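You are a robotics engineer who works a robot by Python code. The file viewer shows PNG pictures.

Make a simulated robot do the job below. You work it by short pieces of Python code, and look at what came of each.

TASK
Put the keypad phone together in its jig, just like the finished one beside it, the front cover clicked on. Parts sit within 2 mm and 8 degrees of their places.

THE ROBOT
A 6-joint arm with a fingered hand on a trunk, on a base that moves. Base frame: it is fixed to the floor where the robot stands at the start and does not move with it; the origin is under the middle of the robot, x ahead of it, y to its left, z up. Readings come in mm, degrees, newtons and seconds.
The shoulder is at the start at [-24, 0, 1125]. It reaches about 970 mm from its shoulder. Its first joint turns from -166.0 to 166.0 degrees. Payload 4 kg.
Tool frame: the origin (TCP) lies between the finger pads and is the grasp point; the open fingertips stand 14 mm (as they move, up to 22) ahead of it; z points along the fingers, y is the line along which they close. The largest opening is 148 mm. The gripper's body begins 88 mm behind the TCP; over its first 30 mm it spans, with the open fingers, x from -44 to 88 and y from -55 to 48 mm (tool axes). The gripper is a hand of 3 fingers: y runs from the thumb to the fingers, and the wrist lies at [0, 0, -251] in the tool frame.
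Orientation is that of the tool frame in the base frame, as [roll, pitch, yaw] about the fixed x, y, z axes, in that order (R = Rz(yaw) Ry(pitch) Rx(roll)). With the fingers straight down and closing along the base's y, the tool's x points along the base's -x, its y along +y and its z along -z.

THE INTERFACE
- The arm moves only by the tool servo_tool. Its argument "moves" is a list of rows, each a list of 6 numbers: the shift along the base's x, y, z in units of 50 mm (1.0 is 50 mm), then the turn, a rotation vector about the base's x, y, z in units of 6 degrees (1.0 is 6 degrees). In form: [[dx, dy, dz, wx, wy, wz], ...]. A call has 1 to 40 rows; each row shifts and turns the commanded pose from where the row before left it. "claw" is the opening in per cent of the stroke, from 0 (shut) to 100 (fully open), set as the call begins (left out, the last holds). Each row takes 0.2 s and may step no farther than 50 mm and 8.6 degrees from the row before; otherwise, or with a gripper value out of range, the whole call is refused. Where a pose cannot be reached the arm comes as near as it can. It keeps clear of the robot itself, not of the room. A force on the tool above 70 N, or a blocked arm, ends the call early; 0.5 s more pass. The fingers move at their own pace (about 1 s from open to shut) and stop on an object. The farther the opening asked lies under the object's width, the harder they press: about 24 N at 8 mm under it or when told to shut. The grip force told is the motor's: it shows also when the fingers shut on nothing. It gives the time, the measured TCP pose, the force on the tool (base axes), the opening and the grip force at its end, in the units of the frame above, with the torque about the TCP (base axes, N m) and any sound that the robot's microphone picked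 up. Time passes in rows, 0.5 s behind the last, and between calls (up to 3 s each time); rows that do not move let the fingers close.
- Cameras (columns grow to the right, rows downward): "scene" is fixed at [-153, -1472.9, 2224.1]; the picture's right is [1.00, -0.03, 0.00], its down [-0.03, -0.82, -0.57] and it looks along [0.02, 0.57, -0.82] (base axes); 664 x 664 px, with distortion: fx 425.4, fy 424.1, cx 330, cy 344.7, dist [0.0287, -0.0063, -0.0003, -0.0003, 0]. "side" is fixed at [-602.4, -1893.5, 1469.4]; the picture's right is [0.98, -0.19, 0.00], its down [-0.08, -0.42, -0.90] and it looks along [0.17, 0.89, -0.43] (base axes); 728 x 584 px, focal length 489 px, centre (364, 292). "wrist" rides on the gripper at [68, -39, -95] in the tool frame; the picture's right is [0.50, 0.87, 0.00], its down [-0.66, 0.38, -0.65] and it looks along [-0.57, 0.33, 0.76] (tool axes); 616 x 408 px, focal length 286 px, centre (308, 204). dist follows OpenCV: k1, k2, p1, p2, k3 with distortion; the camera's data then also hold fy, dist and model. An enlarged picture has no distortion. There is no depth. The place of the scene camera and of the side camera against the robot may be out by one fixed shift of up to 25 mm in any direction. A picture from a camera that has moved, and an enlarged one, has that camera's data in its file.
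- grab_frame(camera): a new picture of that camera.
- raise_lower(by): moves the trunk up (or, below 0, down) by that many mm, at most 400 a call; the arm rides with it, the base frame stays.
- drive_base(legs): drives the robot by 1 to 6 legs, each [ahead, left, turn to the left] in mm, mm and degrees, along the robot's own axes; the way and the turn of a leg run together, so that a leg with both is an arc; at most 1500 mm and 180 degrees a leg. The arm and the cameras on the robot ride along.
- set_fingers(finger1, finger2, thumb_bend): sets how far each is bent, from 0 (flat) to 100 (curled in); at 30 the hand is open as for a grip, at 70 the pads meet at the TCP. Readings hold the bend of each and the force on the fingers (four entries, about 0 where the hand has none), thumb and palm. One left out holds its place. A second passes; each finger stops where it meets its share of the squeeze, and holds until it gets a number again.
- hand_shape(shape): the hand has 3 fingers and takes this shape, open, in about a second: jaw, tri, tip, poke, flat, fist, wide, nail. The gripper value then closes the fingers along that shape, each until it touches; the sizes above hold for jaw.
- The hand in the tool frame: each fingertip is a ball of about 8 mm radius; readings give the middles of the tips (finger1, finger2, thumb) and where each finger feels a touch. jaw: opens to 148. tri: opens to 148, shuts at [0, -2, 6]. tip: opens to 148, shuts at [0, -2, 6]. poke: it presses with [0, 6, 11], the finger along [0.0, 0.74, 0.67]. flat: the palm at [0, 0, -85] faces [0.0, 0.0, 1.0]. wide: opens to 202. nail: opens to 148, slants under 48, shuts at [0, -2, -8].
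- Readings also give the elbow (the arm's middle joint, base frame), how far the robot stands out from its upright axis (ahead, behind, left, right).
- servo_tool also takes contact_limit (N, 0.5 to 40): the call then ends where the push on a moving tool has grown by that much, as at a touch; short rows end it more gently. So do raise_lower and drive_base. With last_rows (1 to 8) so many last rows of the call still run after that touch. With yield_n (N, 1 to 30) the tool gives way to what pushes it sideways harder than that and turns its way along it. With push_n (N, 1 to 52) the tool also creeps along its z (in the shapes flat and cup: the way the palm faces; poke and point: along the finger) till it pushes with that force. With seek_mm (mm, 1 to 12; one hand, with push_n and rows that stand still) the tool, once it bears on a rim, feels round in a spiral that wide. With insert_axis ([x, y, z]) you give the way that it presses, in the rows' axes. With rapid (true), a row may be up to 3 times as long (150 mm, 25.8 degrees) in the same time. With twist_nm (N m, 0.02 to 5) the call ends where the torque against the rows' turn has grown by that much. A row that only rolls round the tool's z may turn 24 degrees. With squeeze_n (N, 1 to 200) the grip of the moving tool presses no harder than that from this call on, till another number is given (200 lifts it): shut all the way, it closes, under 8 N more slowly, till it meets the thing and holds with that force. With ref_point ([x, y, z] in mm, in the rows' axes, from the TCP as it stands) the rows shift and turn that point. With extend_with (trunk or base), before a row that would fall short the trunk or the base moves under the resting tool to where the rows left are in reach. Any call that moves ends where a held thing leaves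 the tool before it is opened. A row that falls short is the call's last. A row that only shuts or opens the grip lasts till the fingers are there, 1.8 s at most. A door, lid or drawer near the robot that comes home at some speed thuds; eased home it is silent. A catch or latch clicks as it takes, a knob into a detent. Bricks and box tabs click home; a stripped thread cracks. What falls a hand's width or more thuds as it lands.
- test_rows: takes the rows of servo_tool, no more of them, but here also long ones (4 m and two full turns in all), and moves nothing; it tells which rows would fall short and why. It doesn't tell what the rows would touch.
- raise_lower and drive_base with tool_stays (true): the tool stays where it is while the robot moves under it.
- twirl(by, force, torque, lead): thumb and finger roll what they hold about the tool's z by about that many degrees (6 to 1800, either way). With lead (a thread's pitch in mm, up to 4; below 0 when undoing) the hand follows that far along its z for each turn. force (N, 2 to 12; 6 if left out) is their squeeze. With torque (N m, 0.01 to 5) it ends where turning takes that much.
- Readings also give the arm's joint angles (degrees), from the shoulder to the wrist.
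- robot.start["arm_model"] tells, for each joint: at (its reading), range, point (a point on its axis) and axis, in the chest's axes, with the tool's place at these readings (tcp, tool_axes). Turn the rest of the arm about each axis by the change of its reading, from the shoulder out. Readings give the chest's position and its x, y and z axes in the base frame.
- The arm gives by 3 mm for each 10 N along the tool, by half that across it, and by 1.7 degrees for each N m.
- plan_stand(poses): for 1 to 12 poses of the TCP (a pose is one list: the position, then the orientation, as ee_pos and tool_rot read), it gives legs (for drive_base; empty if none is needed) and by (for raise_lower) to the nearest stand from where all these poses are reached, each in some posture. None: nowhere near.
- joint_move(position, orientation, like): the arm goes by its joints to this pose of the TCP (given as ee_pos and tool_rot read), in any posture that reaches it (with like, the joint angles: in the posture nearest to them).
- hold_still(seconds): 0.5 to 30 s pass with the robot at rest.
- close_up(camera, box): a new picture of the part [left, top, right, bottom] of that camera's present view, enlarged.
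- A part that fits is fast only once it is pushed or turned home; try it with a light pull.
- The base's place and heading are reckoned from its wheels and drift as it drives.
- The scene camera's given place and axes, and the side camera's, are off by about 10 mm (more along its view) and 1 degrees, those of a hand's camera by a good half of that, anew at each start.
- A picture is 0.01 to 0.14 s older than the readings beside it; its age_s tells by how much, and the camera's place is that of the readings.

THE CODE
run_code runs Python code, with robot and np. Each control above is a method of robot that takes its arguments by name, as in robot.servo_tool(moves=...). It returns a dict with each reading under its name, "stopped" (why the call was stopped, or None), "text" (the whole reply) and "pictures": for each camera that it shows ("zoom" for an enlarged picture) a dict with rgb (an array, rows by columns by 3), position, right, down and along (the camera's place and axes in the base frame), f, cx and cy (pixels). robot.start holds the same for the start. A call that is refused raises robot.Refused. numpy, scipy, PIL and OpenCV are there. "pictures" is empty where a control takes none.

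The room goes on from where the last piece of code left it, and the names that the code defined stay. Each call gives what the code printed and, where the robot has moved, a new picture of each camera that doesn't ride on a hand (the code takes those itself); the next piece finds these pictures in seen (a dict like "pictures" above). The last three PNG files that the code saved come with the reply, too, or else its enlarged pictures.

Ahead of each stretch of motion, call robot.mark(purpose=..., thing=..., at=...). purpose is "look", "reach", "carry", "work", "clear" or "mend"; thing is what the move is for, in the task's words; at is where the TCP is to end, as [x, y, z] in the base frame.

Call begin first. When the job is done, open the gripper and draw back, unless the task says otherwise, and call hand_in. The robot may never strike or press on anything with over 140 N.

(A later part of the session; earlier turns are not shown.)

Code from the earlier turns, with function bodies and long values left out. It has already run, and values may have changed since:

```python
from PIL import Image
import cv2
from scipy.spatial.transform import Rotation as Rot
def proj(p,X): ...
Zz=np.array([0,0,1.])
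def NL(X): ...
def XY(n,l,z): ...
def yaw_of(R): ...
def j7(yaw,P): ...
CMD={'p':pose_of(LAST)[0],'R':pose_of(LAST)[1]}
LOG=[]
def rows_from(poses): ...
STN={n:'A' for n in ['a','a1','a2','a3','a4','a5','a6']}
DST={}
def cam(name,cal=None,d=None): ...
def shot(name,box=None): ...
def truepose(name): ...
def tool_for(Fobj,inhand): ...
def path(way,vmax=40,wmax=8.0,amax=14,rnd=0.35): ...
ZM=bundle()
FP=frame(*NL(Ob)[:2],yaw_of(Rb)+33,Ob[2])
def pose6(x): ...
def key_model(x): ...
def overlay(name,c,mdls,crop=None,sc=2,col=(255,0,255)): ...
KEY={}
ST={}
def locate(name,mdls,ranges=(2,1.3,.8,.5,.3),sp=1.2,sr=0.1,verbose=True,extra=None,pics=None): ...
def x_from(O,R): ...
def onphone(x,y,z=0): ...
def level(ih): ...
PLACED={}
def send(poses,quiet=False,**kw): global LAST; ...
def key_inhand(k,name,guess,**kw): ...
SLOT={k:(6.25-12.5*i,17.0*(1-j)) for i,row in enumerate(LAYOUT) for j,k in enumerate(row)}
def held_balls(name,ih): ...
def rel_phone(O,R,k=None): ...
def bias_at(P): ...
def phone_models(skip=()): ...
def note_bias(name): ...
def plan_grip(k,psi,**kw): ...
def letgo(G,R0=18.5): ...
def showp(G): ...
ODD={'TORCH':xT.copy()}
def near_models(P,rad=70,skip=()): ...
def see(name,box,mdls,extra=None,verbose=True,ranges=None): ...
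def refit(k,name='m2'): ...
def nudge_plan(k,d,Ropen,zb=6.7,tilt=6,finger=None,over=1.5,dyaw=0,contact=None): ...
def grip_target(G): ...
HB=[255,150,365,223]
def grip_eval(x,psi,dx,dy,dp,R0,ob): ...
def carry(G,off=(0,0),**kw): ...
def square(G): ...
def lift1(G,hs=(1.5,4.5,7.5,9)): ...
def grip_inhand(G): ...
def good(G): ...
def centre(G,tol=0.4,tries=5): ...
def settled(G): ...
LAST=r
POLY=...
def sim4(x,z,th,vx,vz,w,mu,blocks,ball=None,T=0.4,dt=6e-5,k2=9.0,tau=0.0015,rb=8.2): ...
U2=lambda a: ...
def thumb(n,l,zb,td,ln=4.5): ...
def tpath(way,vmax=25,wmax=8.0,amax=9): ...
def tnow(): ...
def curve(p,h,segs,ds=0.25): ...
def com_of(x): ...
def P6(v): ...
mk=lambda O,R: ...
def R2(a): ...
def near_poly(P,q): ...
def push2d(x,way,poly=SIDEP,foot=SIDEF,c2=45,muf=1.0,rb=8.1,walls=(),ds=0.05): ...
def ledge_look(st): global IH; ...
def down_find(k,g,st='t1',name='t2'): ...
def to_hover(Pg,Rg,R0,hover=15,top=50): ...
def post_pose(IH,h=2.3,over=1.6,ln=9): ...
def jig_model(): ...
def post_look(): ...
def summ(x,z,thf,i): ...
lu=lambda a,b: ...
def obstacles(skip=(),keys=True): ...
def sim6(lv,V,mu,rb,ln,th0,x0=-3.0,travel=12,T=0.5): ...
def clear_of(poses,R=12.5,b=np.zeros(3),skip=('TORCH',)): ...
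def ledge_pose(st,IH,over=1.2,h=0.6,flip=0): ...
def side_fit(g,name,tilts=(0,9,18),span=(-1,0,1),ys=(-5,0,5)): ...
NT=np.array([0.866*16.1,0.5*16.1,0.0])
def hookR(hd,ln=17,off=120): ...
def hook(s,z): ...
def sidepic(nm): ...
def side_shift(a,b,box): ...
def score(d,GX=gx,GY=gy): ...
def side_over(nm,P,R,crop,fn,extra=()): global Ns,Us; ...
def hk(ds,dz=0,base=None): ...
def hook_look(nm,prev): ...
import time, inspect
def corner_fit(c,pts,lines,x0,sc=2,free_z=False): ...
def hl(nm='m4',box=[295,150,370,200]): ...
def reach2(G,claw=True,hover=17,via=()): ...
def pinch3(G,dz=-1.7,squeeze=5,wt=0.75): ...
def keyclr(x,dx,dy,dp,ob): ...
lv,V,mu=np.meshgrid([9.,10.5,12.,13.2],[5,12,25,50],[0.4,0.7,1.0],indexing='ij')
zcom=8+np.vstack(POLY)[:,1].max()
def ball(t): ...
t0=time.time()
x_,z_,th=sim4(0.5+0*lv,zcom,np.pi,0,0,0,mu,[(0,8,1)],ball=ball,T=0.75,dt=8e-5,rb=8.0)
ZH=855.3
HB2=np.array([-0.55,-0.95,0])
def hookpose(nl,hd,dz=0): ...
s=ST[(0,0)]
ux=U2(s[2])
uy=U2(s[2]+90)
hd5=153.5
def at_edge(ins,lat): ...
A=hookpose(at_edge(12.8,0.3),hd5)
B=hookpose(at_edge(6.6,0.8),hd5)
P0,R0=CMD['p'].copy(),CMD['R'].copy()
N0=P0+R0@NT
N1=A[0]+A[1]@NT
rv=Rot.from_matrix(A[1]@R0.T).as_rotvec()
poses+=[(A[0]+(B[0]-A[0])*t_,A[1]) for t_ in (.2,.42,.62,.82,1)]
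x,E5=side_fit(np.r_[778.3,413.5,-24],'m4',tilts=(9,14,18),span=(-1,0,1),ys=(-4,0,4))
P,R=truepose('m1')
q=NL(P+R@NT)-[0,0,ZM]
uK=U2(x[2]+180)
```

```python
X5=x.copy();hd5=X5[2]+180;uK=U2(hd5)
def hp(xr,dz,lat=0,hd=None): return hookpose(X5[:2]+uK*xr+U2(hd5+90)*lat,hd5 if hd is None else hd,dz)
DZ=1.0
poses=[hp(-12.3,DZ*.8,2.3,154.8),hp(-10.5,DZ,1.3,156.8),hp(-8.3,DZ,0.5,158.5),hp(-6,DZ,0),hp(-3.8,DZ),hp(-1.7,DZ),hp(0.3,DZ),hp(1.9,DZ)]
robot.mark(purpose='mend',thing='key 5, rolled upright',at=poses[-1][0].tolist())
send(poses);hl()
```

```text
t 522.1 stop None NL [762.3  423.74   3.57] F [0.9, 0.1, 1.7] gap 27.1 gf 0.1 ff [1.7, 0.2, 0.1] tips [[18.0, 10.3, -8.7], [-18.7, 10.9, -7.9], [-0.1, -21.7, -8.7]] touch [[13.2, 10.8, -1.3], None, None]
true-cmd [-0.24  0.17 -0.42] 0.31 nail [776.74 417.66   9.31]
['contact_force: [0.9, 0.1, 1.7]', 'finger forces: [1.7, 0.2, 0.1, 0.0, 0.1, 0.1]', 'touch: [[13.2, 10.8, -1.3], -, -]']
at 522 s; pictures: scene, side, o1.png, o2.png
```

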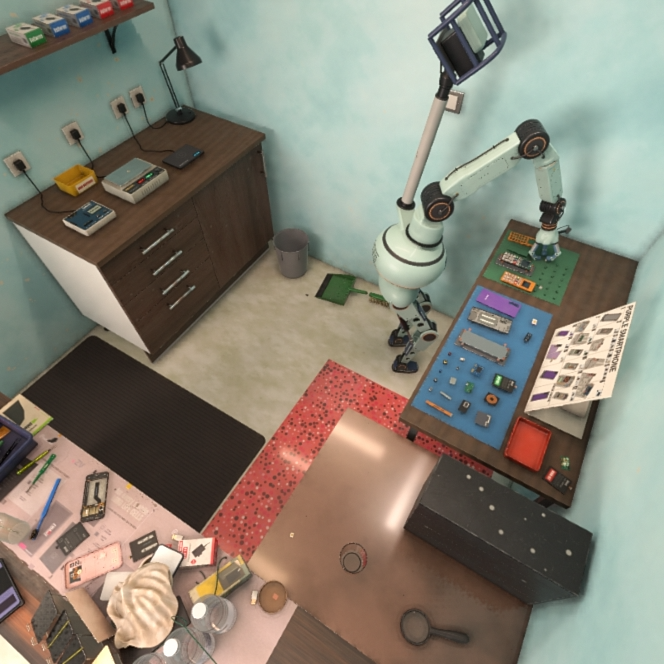

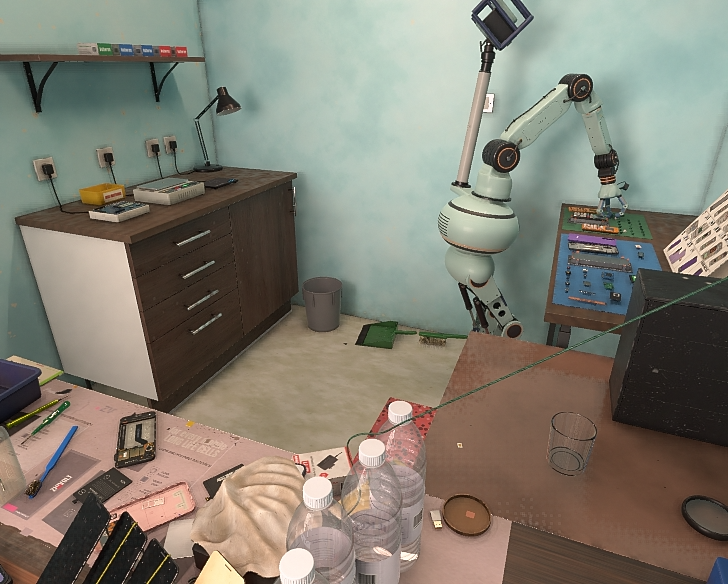

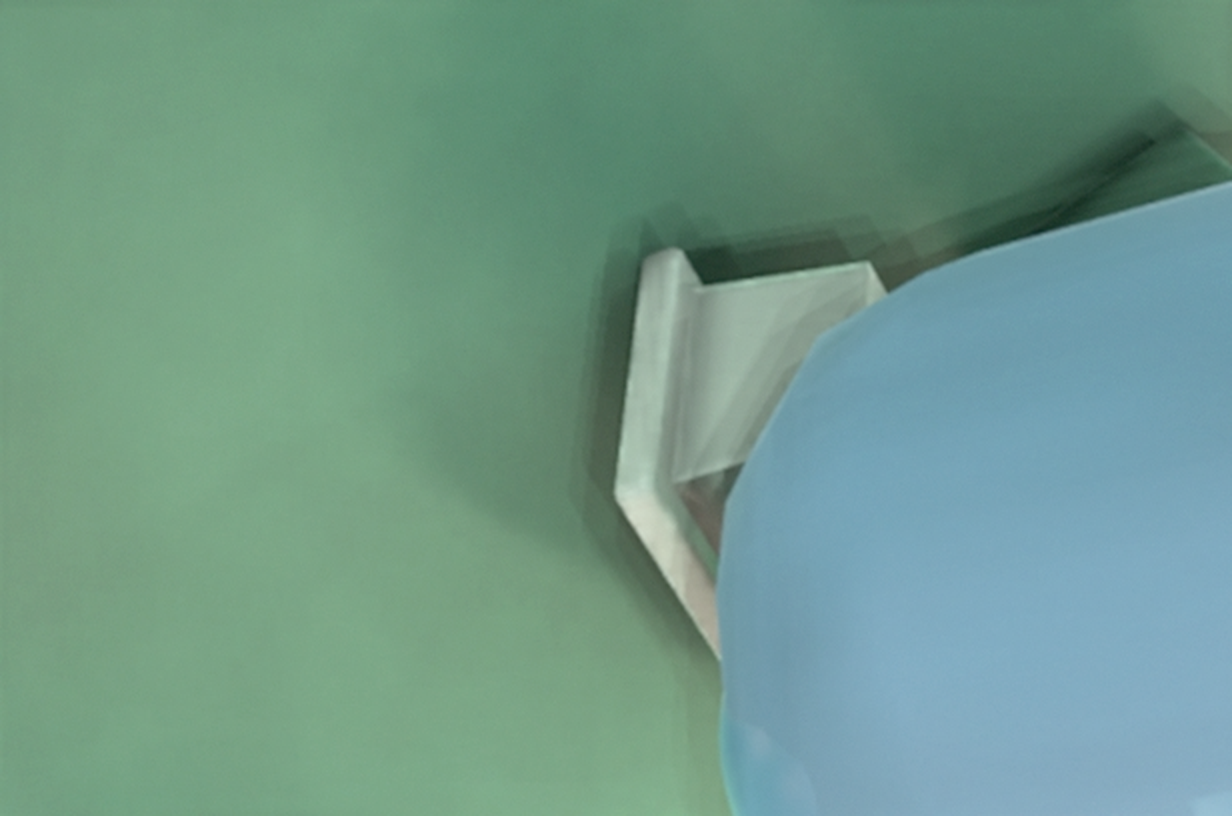

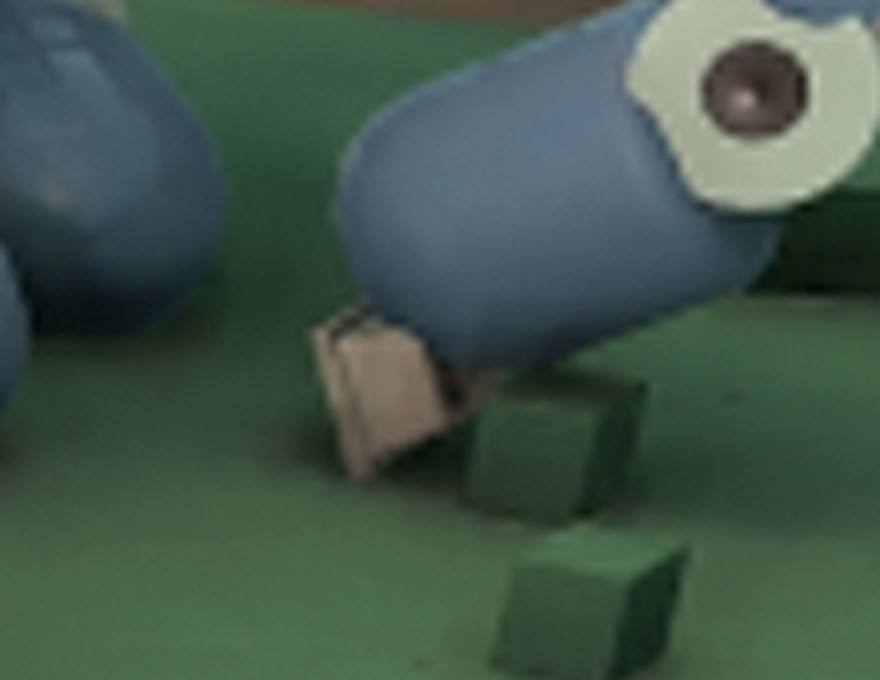

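```python
ODD.pop('5',None);KEY['5']=np.array([*(X5[:2]+uK*6.6),ZM,hd5,0,0])
G=plan_grip('5',0,rng_xy=8,Rmax=24,dpmax=4,n=900);G['zk']=0.0;Pg,Rg=grip_target(G)
pts_=[(3.4,0),(4.9,0),(6.4,0.1),(7.7,0.4),(8.7,1.3),(9.4,3.6),(9.4,8)]
poses=[hp(s_,DZ+z_) for s_,z_ in pts_]
keep=dict(CMD);CMD['p'],CMD['R']=poses[-1];rest=path([(poses[-1][0]+Zz*8+(Pg-poses[-1][0])*[.2,.2,0],Rot.from_rotvec(0.15*Rot.from_matrix(Rg@poses[-1][1].T).as_rotvec()).as_matrix()@poses[-1][1]),(Pg-bias_at(Pg)+Zz*19,Rg)],vmax=30,amax=12);CMD.update(keep)
print(len(rest),[(NL(p)-[0,0,ZM]).round(1).tolist() for p,R in rest])
robot.mark(purpose='mend',thing='key 5, rolled upright',at=(Pg+Zz*19).tolist())
send(poses+rest)
see('m1',[160,45,460,244],near_models(Pg,rad=85,skip=('5',)));note_bias('m1')
c=cam('m1');uv=proj(dict(c,f=286.2,cx=308,cy=204),XY(*KEY['5'][:3])+Zz*3)[0]
shot('m2',[uv[0]-52,uv[1]-34.5,uv[0]+52,uv[1]+34.5]);STN['m2']='m1'
Image.fromarray(overlay('m2',cam('m2'),[key_model(KEY['5'])],sc=1.5)).save('o1.png')
```

```text
grip 5 0 [ 3.8  1.4 -0.  18.1] own/pre/fin [2.6 1.8 1.5] st(0, 0) J7 45
10 [[756.2, 425.3, 14.6], [757.9, 424.4, 18.9], [760.0, 423.3, 20.8], [761.9, 422.4, 20.5], [763.8, 421.5, 20.2], [765.7, 420.6, 19.9], [767.6, 419.7, 19.6], [769.5, 418.8, 19.3], [770.7, 418.2, 19.1], [771.1, 418.0, 19.1]]
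t 526.0 stop None NL [771.54 417.58  17.57] F [0.4, -0.6, 0.9] gap 26.3 gf 0.0 ff [0.0, 0.0, 0.0] tips [[17.9, 10.2, -7.7], [-18.3, 10.8, -7.7], [-0.1, -21.7, -8.7]] touch None
loc m1 n 27 inl 0.28 d [ 0.12  1.03 -0.79 -0.01 -0.01 -0.08] | true-cmd [-0.76 -0.53 -0.8 ]
at 526 s; pictures: scene, side, o1.png
```

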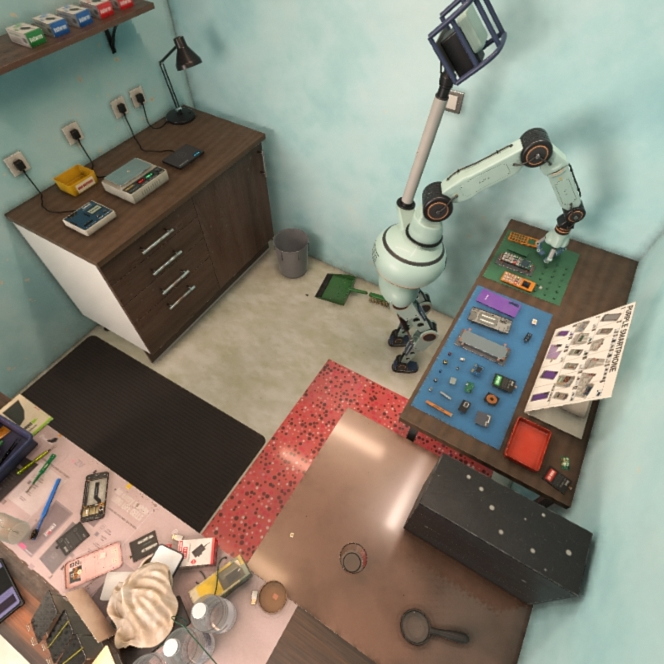

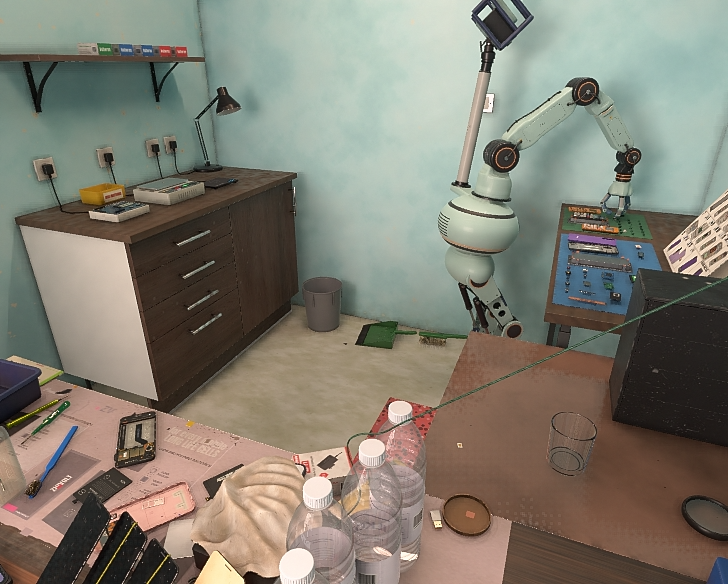

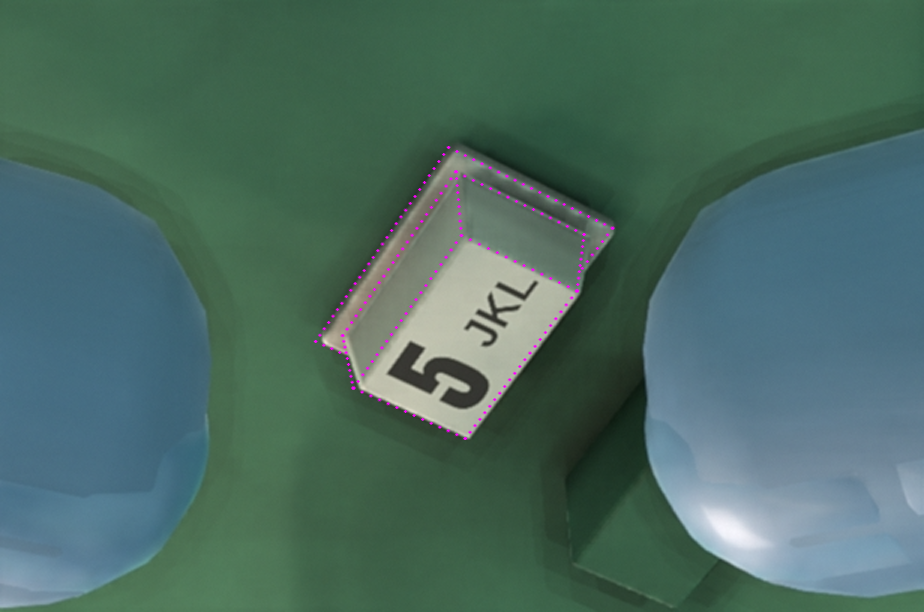

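```python
refit('5');print(KEY['5'])
G=plan_grip('5',0,rng_xy=8,Rmin=21.1,Rmax=21.3,dpmax=2,n=700);G['zk']=0.0
print(np.round(grip_eval(KEY['5'],0,*G['p'],obstacles(skip=('5',)))[:3],2))
```

```text
key 5 moved [ 0.27 -0.02 -0.   -0.07 -0.    0.  ] 1.0 260
[772.96 418.15 851.33 159.48  -0.     0.  ]
grip 5 0 [ 4.3  0.8 -0.8 21.1] own/pre/fin [5.6 1.2 1.5] st(0, 0) J7 46
[5.61 1.2  1.53]
at 526 s; pictures: none, as the robot has not moved
```

```python
G['p'][2]=0.0;robot.mark(purpose='reach',thing='key 5',at=grip_target(G)[0].tolist())
info=pinch3(G,dz=-1.7,wt=0.6)
if info: print(G['ih'][0],square(G),good(G))
```

```text
t 527.4 stop None NL [770.91 418.36  -1.73] F [-0.4, -0.5, 4.4] gap 27.3 gf 0.0 ff [1.0, 2.1, 0.9] tips [[17.7, 10.0, -9.1], [-17.3, 9.9, -8.4], [-0.2, -20.8, -9.5]] touch [[17.4, 9.8, -1.1], [-16.0, 10.5, -0.9], [-0.5, -20.7, -0.9]]
t 528.5 stop None NL [771.64 418.72  -0.03] F [-0.54, 0.26, 5.09] gap 9.9 gf 5.3 ff [4.2, 4.9, 2.1] tips [[11.8, 6.6, -7.8], [-11.4, 6.8, -8.0], [-0.8, -11.6, -8.2]] touch [[9.7, 5.1, -1.5], [-9.0, 4.5, -0.2], [-3.1, -6.9, -2.8]]
Traceback (most recent call last):
  File "code54", line 63, in key_inhand
    P,R=truepose(name);x,info=fit_key(k,name,x_from(P+R@guess[0],R@guess[1]),**kw)
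                              ~~~~~~~^^^^^^^^^^^^^^^^^^^^^^^^^^^^^^^^^^^^^^^^^^^^^
  File "code55", line 14, in fit_key
    sc,x=ncc_search(k,name,x0,span,yspan,c,mask);mean=np.array(x0,float);sig=np.array(sig,float);img=lum(name,k)
         ~~~~~~~~~~^^^^^^^^^^^^^^^^^^^^^^^^^^^^^
  File "code54", line 27, in ncc_search
    Th=hp(T,np.ones_like(T)).astype(np.float32)
       ~~^^^^^^^^^^^^^^^^^^^
  File "code388", line 2, in hp
    def hp(xr,dz,lat=0,hd=None): return hookpose(X5[:2]+uK*xr+U2(hd5+90)*lat,hd5 if hd is None else hd,dz)
                                                        ~~^~~
ValueError: operands could not be broadcast together with shapes (2,) (45,75)
at 528 s; pictures: scene, side, 1236_zoom.png
```

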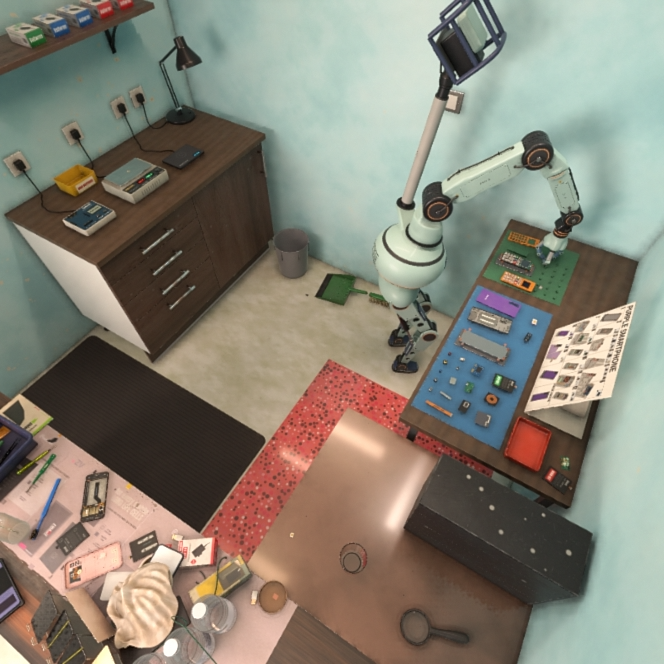

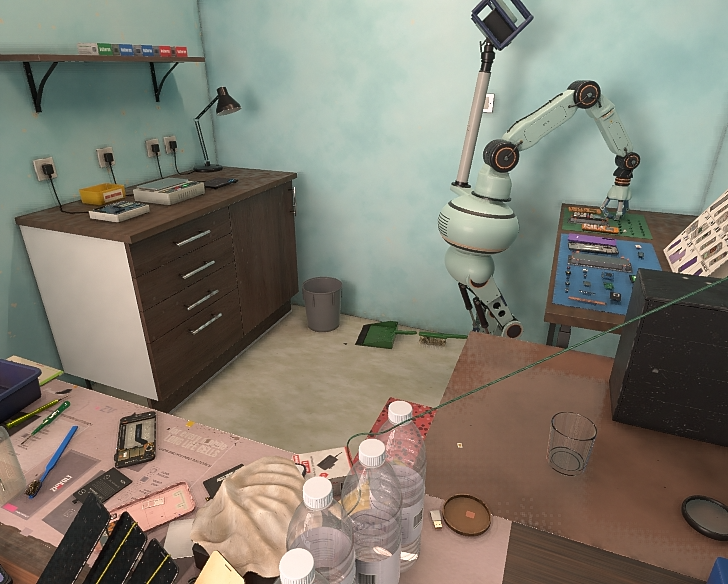

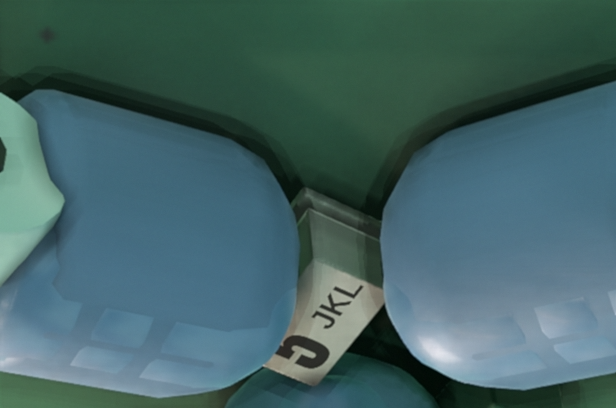

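```python
def hp(a,m):
    g=lambda z,s:cv2.GaussianBlur(z.astype(np.float32),(0,0),s,borderType=cv2.BORDER_REFLECT)
    return (g(a*m,0.8)/(g(m,0.8)+1e-3)-g(a*m,7)/(g(m,7)+1e-3))*m
import dis,types
def gl(code):
    s_=set(i_.argval for i_ in dis.get_instructions(code) if i_.opname=='LOAD_GLOBAL')
    for c_ in code.co_consts:
        if isinstance(c_,types.CodeType): s_|=gl(c_)
    return s_
mine=set('a b t h a1 b1 a2 b2 s c x e ob res best D A B P0 R0 N0 N1 ux uy L l i fn H f r p q d lv V mu th x_ z_ zc zcom ball rv R P O sg pts lines im img Pg Rg Pt Rt Pc Pl Rl G G0 G1 Ga Gb Gc kw fl dx dy dz dp own pre fin who kc keep rest poses hl DZ ZH HB2 X5 E5 E2 uK uv info mdl ok jj ih1 xs xk c0 nx pr Ds D2 b0 b_ pts_ t0 st_m keyclr td0 corner_fit at_edge hookpose p0 IH2 x5'.split())
for n_,f_ in list(globals().items()):
    if isinstance(f_,types.FunctionType) and f_.__code__.co_filename.startswith('code'):
        u_=gl(f_.__code__)&mine
        if u_: print(n_,u_)
```

```text
resd {'c'}
gentle {'G'}
about {'kc', 'p0'}
P6 {'R0'}
hook {'uK'}
hook_look {'uK'}
ball {'lv', 'V'}
hookpose {'HB2', 'ZH'}
at_edge {'ux', 's', 'uy'}
hp_hook {'X5', 'uK', 'hookpose'}
at 528 s; pictures: none, as the robot has not moved
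```

```python
k='5';shot('m3',HB);DST['m3']=np.zeros(6)
ih,x,info=key_inhand(k,'m3',grip_inhand(G),sig=(2,2,.2,10,2,2),yspan=24)
Image.fromarray(overlay('m3',cam('m3'),[key_model(x)],sc=1.5)).save('o2.png')
G['ih']=G['ih0']=ih;G['info']=info;print(square(G),good(G))
```

```text
in hand 5 [ 0.37 -1.75 -0.  ] rot [2.12 0.93 0.75] {'ncc0': 0.71, 'ncc': 0.96, 'vis': 0.78, 'n': 113, 'inl': 1.0}
grip good: False turn 0.7
0.7486679844662749 False
at 528 s; pictures: o2.png
```

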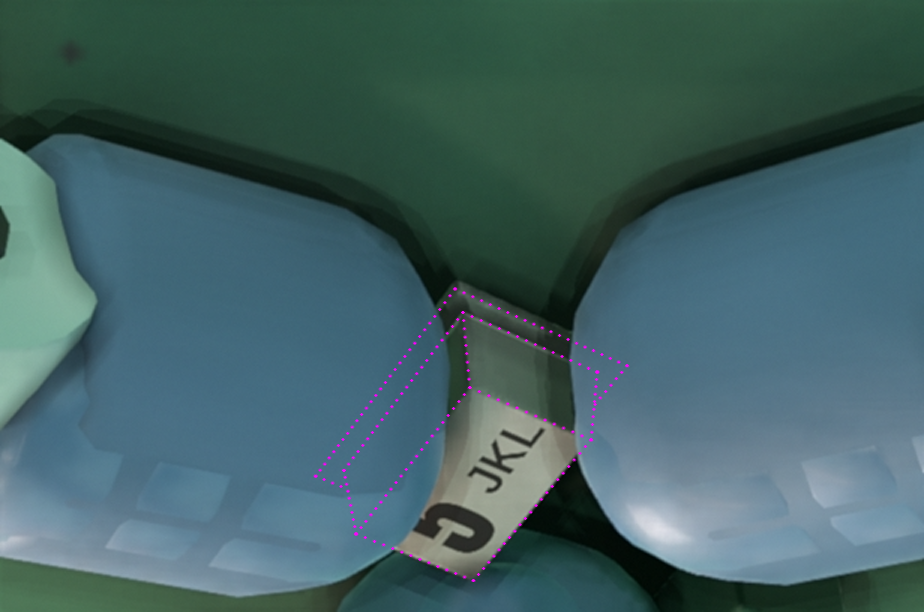

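```python
ok=lift1(G,hs=(0.3,1.1,2.3,3.8,5.5,6.8));print(ok,settled(G) if not LAST['stopped'] else None,square(G))
```

```text
t 529.9 stop None NL [772.34 417.27   4.47] F [-0.3, 0.0, -0.1] gap 11.4 gf 4.8 ff [4.8, 3.7, 3.8] tips [[12.8, 6.5, -8.8], [-12.8, 5.7, -9.0], [-0.9, -13.1, -9.5]] touch [[7.2, 2.8, -2.1], [-7.7, 3.6, -2.3], [-3.1, -7.5, -2.1]]
in hand 5 [-0.42 -2.1  -0.  ] rot [ 0.85 -0.96 -0.61] {'ncc0': 0.71, 'ncc': 0.96, 'vis': 0.8, 'n': 116, 'inl': 0.89}
   apparent shift [-0.79 -0.35  0.  ]
False True 0.16776709903666817
at 530 s; pictures: scene, side, o3.png
```

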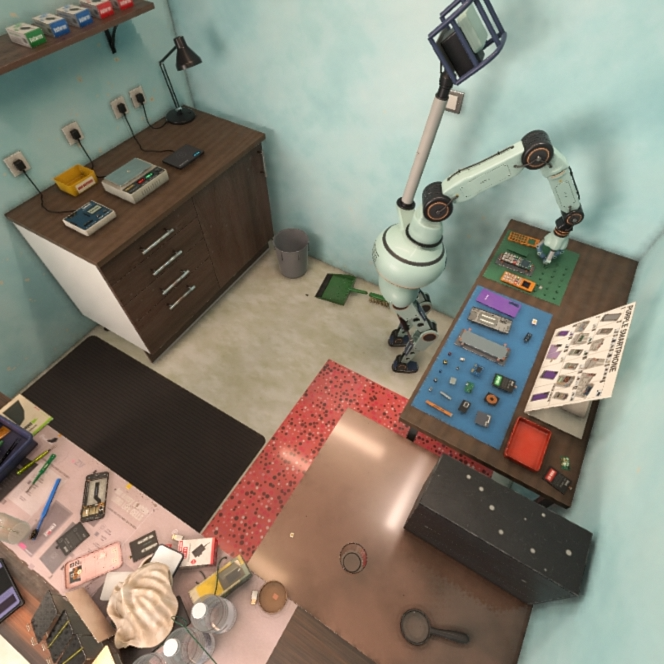

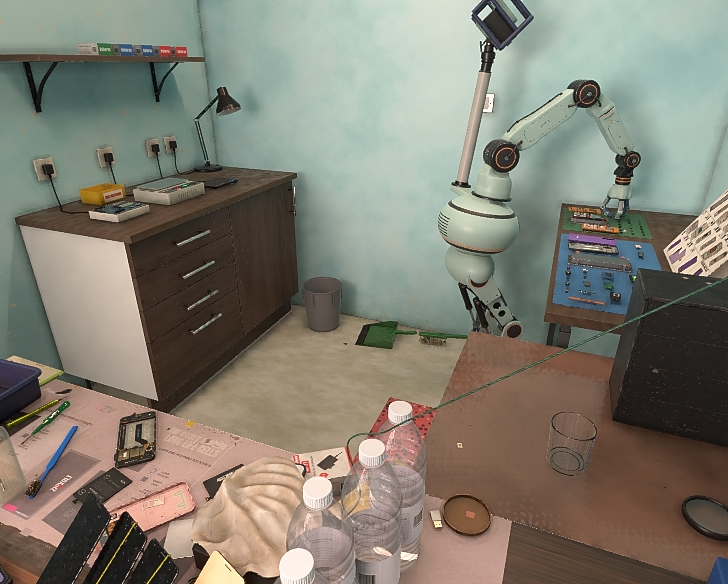

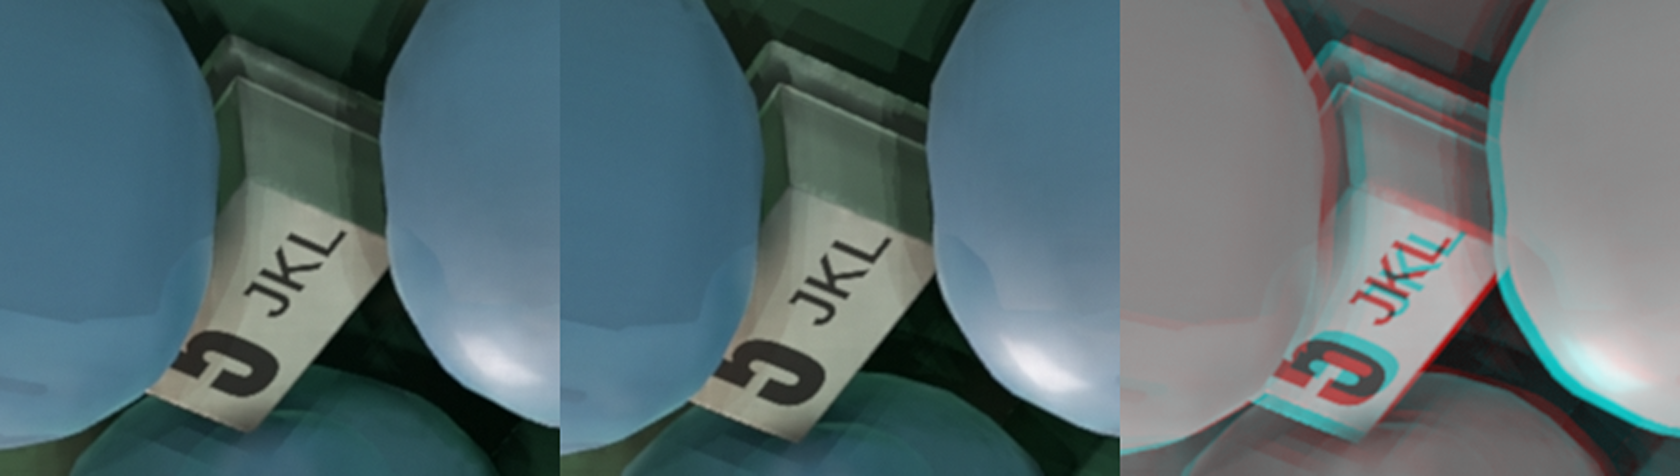

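```python
Pt,Rt=tool_for(onphone(*SLOT['5'],0),level(G['ih']));jj=j7(yaw_of(Rt),Pt);print(jj)
if abs(jj)<171:
    res=carry(G)
    if res is not None: print(centre(G,tol=0.35));showp(G)
```

```text
-160.75452752388907
rows 35 release z 7.0
t 537.0 stop None NL [633.56 312.23  36.77] F [-0.9, 0.7, 0.8] gap 11.4 gf 5.0 ff [3.5, 3.9, 2.6] tips [[10.8, 6.3, -9.2], [-12.8, 5.7, -9.0], [-0.9, -13.1, -9.5]] touch [[6.4, 3.3, -1.4], [-7.6, 3.7, -2.0], [-2.8, -6.8, -3.7]]
loc p1 n 346 inl 0.55 d [-0.48  0.77 -0.45  0.26 -0.23  0.35] | true-cmd [-1.54 -1.67 -1.28]
  key vs pocket [-0.29 -1.48  7.19  0.27 -2.82 -0.18] | in hand [-0.47 -2.14  0.01] ncc 0.97 loc 346 0.55 | ff [3.5, 3.9, 2.6] Fz 0.8 tz 7.2
  key vs pocket [ 0.25 -1.07  5.98  0.14 -2.32 -0.11] | in hand [-0.45 -2.12  0.01] ncc 0.97 loc 340 0.53 | ff [3.6, 4.0, 2.6] Fz 0.9 tz 6.0
  key vs pocket [-0.18 -0.05  7.21  0.28 -2.36  0.27] | in hand [-0.44 -2.13  0.01] ncc 0.97 loc 354 0.52 | ff [3.4, 3.9, 2.6] Fz 0.0 tz 7.2
True
at 538 s; pictures: scene, side, o2.png
```

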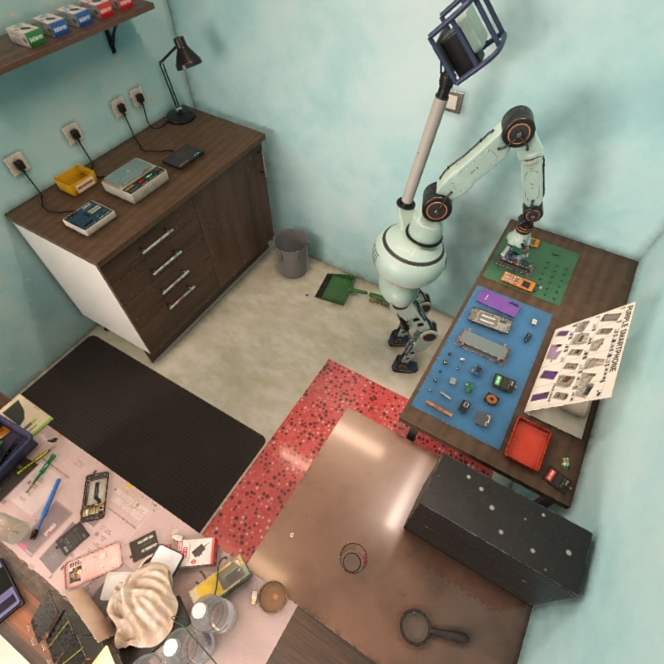

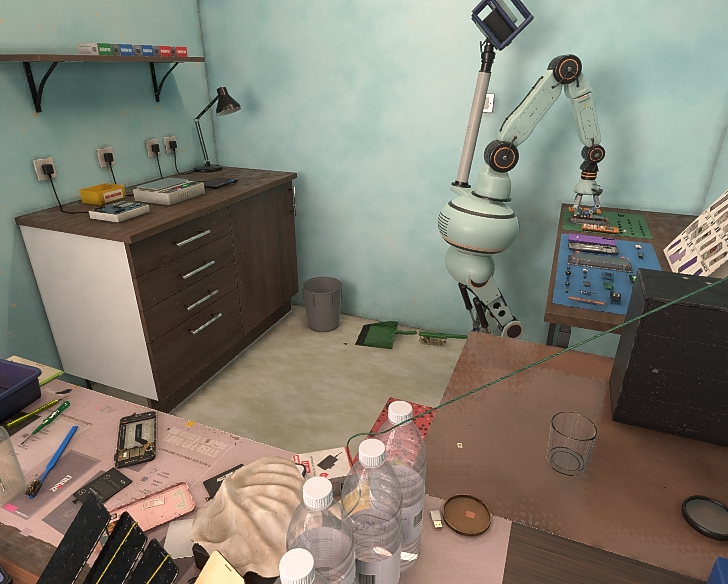

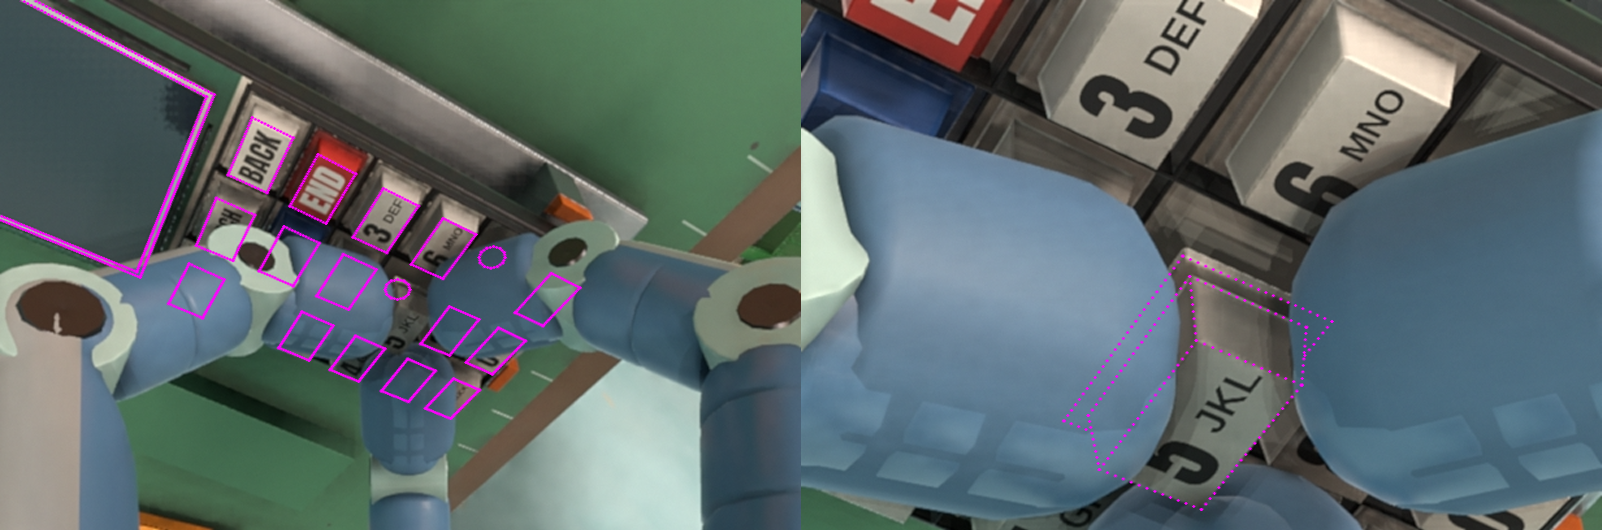

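```python
d0=DST['p1'].copy();pm=phone_models();print(len(pm))
ex=held_balls('p1',G['ih'])
for nm_,mm in (('all',pm),('keys',pm[1:]),('disp',pm[:1])):
    DST['p1']=d0.copy();i_=locate('p1',mm,extra=ex,verbose=False,ranges=(1.0,.7,.5,.3),sp=0.8);P,R=truepose('p1');O=P+R@G['ih'][0]
    print(nm_,i_['n'],i_['inl'],DST['p1'].round(2),rel_phone(O,R@G['ih'][1],'5').round(2))
DST['p1']=d0
Image.fromarray(overlay('p1',cam('p1'),pm,sc=2.2)).save('o1.png')
```

```text
18
all 355 0.52 [-1.55  0.17 -0.68  0.4  -0.05  0.18] [-0.18 -0.03  7.2   0.33 -2.32  0.26]
keys 355 0.53 [-1.55  0.17 -0.68  0.4  -0.05  0.18] [-0.18 -0.03  7.2   0.33 -2.32  0.26]
disp 5 0.21 [-1.66  0.78 -0.26  0.33 -0.04  0.17] [-0.6   0.42  7.63  0.28 -2.35  0.26]
at 538 s; pictures: o1.png
```

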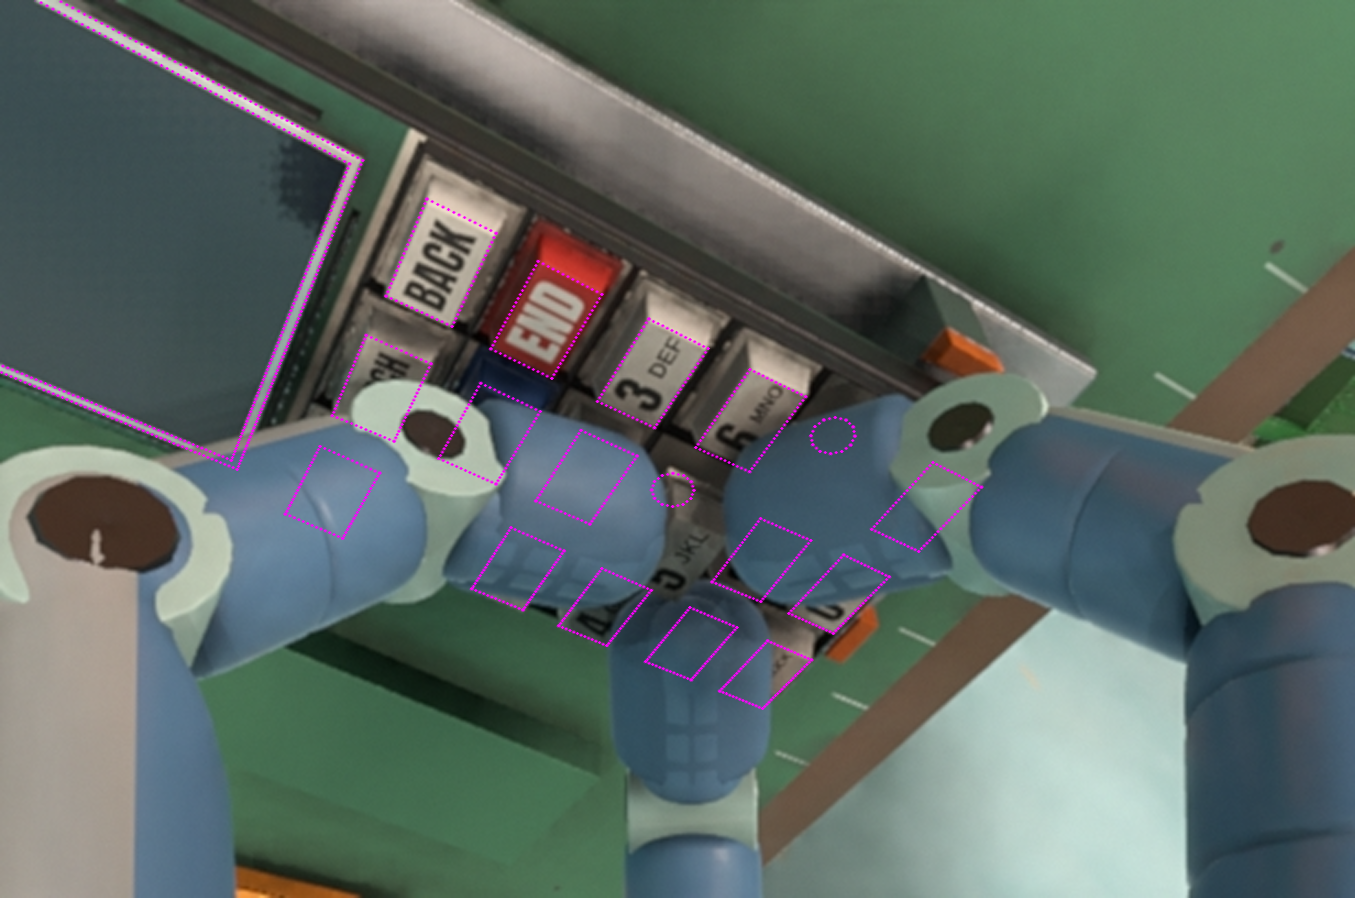

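```python
ok=letgo(G,16.5)
```

```text
t 538.7 stop None NL [632.64 314.38  36.17] F [-0.07, -0.31, -0.24] gap 16.4 gf 0.1 ff [0.0, 0.0, 0.0] tips [[13.1, 8.1, -9.6], [-14.7, 7.1, -8.8], [0.1, -15.5, -9.6]] touch None
LANDED 5 free fit [-0.95 -2.26  0.25 -9.35 -1.18 -1.38] final [-0.95 -2.26  0.25 -9.35 -1.18 -1.38] {'ncc0': 0.64, 'ncc': 0.99, 'vis': 0.99, 'n': 199, 'inl': 0.96} CHECK
at 539 s; pictures: scene, side, o3.png
```

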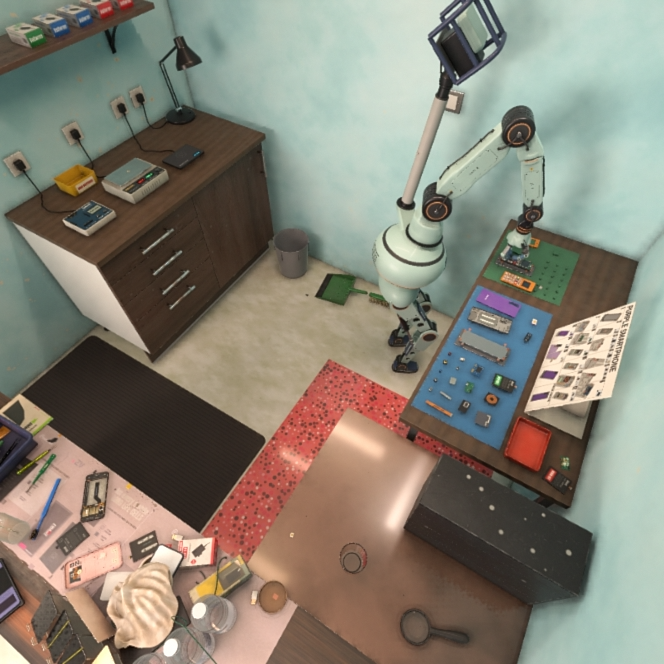

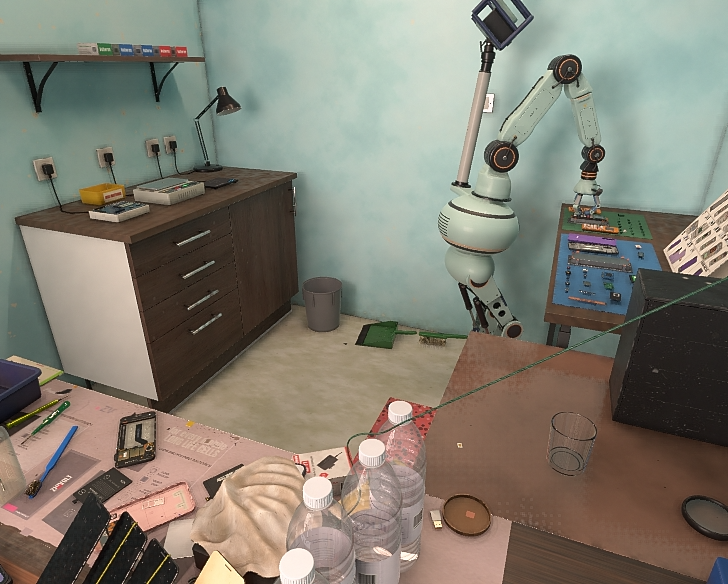

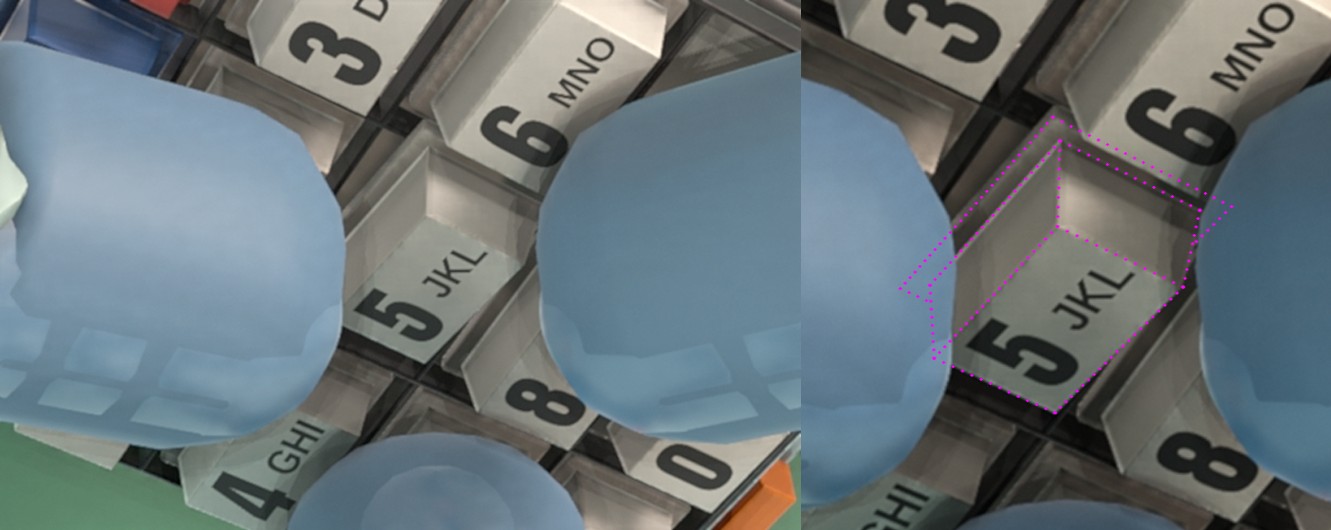

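```python
O,Rk=pose6(PLACED['5']);cpos=cam('p2')['position'];u_=(cpos-O)/(cpos-O)[2];zlow=min((O+Rk@[sx*5.29,sy*7.52,0])[2] for sx in(-1,1) for sy in (-1,1))-FP[0][2]
O2=O-u_*zlow;print(zlow,rel_phone(O2,Rk,'5'));PLACED['5']=x_from(O2,Rk)
pl=nudge_plan('5',(0.15,1),16.2,zb=6.7,over=0.7)
print([(NL(p)-NL(truepose('p1')[0])).round(1).tolist() for p,R in pl], [j7(yaw_of(R),p) for p,R in pl])
print(robot.test_rows(moves=rows_from([(p-(truepose('p1')[0]-CMD['p']),R) for p,R in pl]))['text'][:400])
```

```text
-1.0898479773769623 [-0.51 -2.97  1.34 -9.35 -1.18 -1.38]
finger 0 angle off 21.0 edge height 8.4 need 3.0
[[7.3, -1.8, 4.4], [7.4, -1.3, 1.4], [8.6, 6.6, 1.4]] [np.float64(-162.18330031028145), np.float64(-162.11583877905883), np.float64(-161.0470140006267)]
would fall short: row 1 (row 1: joint 6 at its end (1 is at the shoulder); short by 3.0 mm and 3.0 degrees; another posture of the arm reaches the last pose; with extend_with the robot looks for a place from which the rows are in reach)
fingertips at the last pose, as now bent (base frame): [[698.0, -90.0, 895.0], [713.0, -66.0, 898.0], [725.0, -91.0, 898.0]]
at 539 s; pictures: scene, side
```

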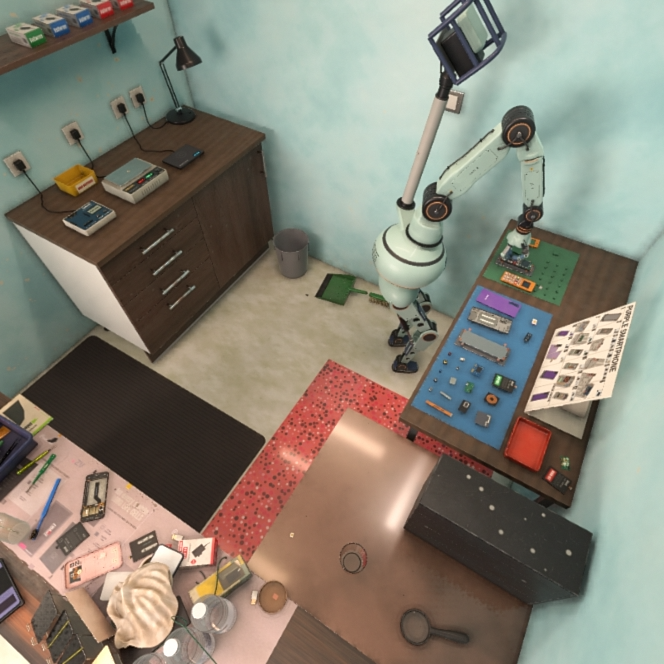

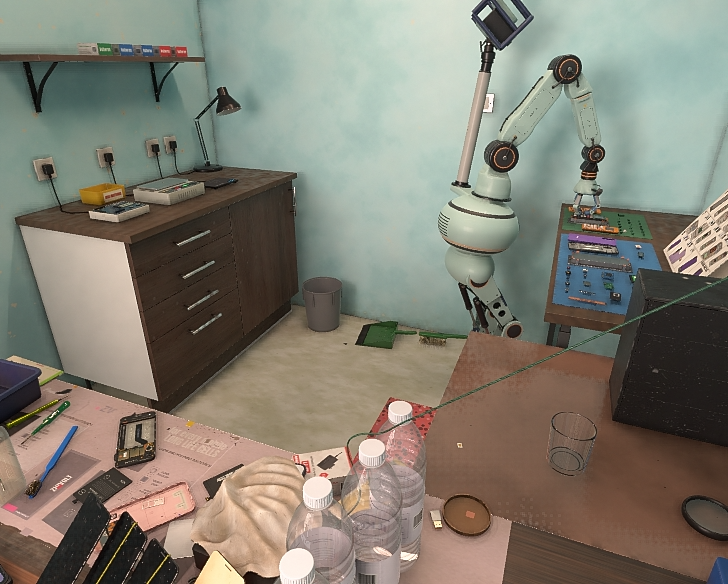

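```python
print(LAST['joint angles'],[ (j.get('range'),j.get('at')) for j in robot.start['arm_model']['joints']] if 'joints' in robot.start['arm_model'] else robot.start['arm_model'])
bb=truepose('p1')[0]-CMD['p']
for tl in (4,3,2,0):
    pl=nudge_plan('5',(0.15,1),16.2,zb=6.7,over=0.7,tilt=tl)
    print(tl,robot.test_rows(moves=rows_from([(p-bb,R) for p,R in pl]))['text'][:150])
```

```text
[12.6, 19.2, 0.0, 131.2, 3.7, 22.2, -163.5] {'at': [45.18, 3.19, 0.0, 98.65, 5.64, 72.86, -136.59], 'range': [[-164.0, 164.0], [-84.0, 118.0], [0.0, 0.0], [2.0, 147.0], [-164.0, 164.0], [-115.0, 115.0], [-172.0, 172.0]], 'point': [[30.0, 0.0, -167.5], [30.0, 0.0, 0.0], [34.4, -4.4, 112.1], [71.4, -41.7, 371.7], [153.2, -124.0, 386.2], [315.4, -287.2, 338.0], [324.6, -287.2, 268.6]], 'axis': [[0.0, 0.0, -1.0], [0.7094, 0.7049, 0.0], [0.0, 0.0, 0.0], [0.7094, 0.7049, 0.0], [0.6899, -0.6943, -0.2052], [0.7201, 0.6871, 0.0962], [0.1323, 0.0, -0.9912]], 'slides': [False, False, False, False, False, False, False], 'tcp': [348.5, -287.2, 89.5], 'tool_axes': [[-0.9912, 0.0, -0.1323], [0.0, 1.0, 0.0], [0.1323, 0.0, -0.9912]]}
finger 0 angle off 21.0 edge height 8.4 need 3.0
4 every row is in reach
fingertips at the last pose, as now bent (base frame): [[698.0, -90.0, 895.0], [713.0, -66.0, 897.0], [725.0, -91.0, 897.0]]
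finger 0 angle off 21.0 edge height 8.4 need 3.0
3 every row is in reach
fingertips at the last pose, as now bent (base frame): [[698.0, -90.0, 895.0], [713.0, -66.0, 896.0], [725.0, -91.0, 897.0]]
finger 0 angle off 21.0 edge height 8.4 need 3.0
2 every row is in reach
fingertips at the last pose, as now bent (base frame): [[698.0, -90.0, 895.0], [713.0, -66.0, 896.0], [726.0, -91.0, 896.0]]
finger 0 angle off 21.0 edge height 8.4 need 3.0
0 every row is in reach
fingertips at the last pose, as now bent (base frame): [[698.0, -90.0, 895.0], [713.0, -66.0, 895.0], [726.0, -91.0, 895.0]]
at 539 s; pictures: scene, side
```

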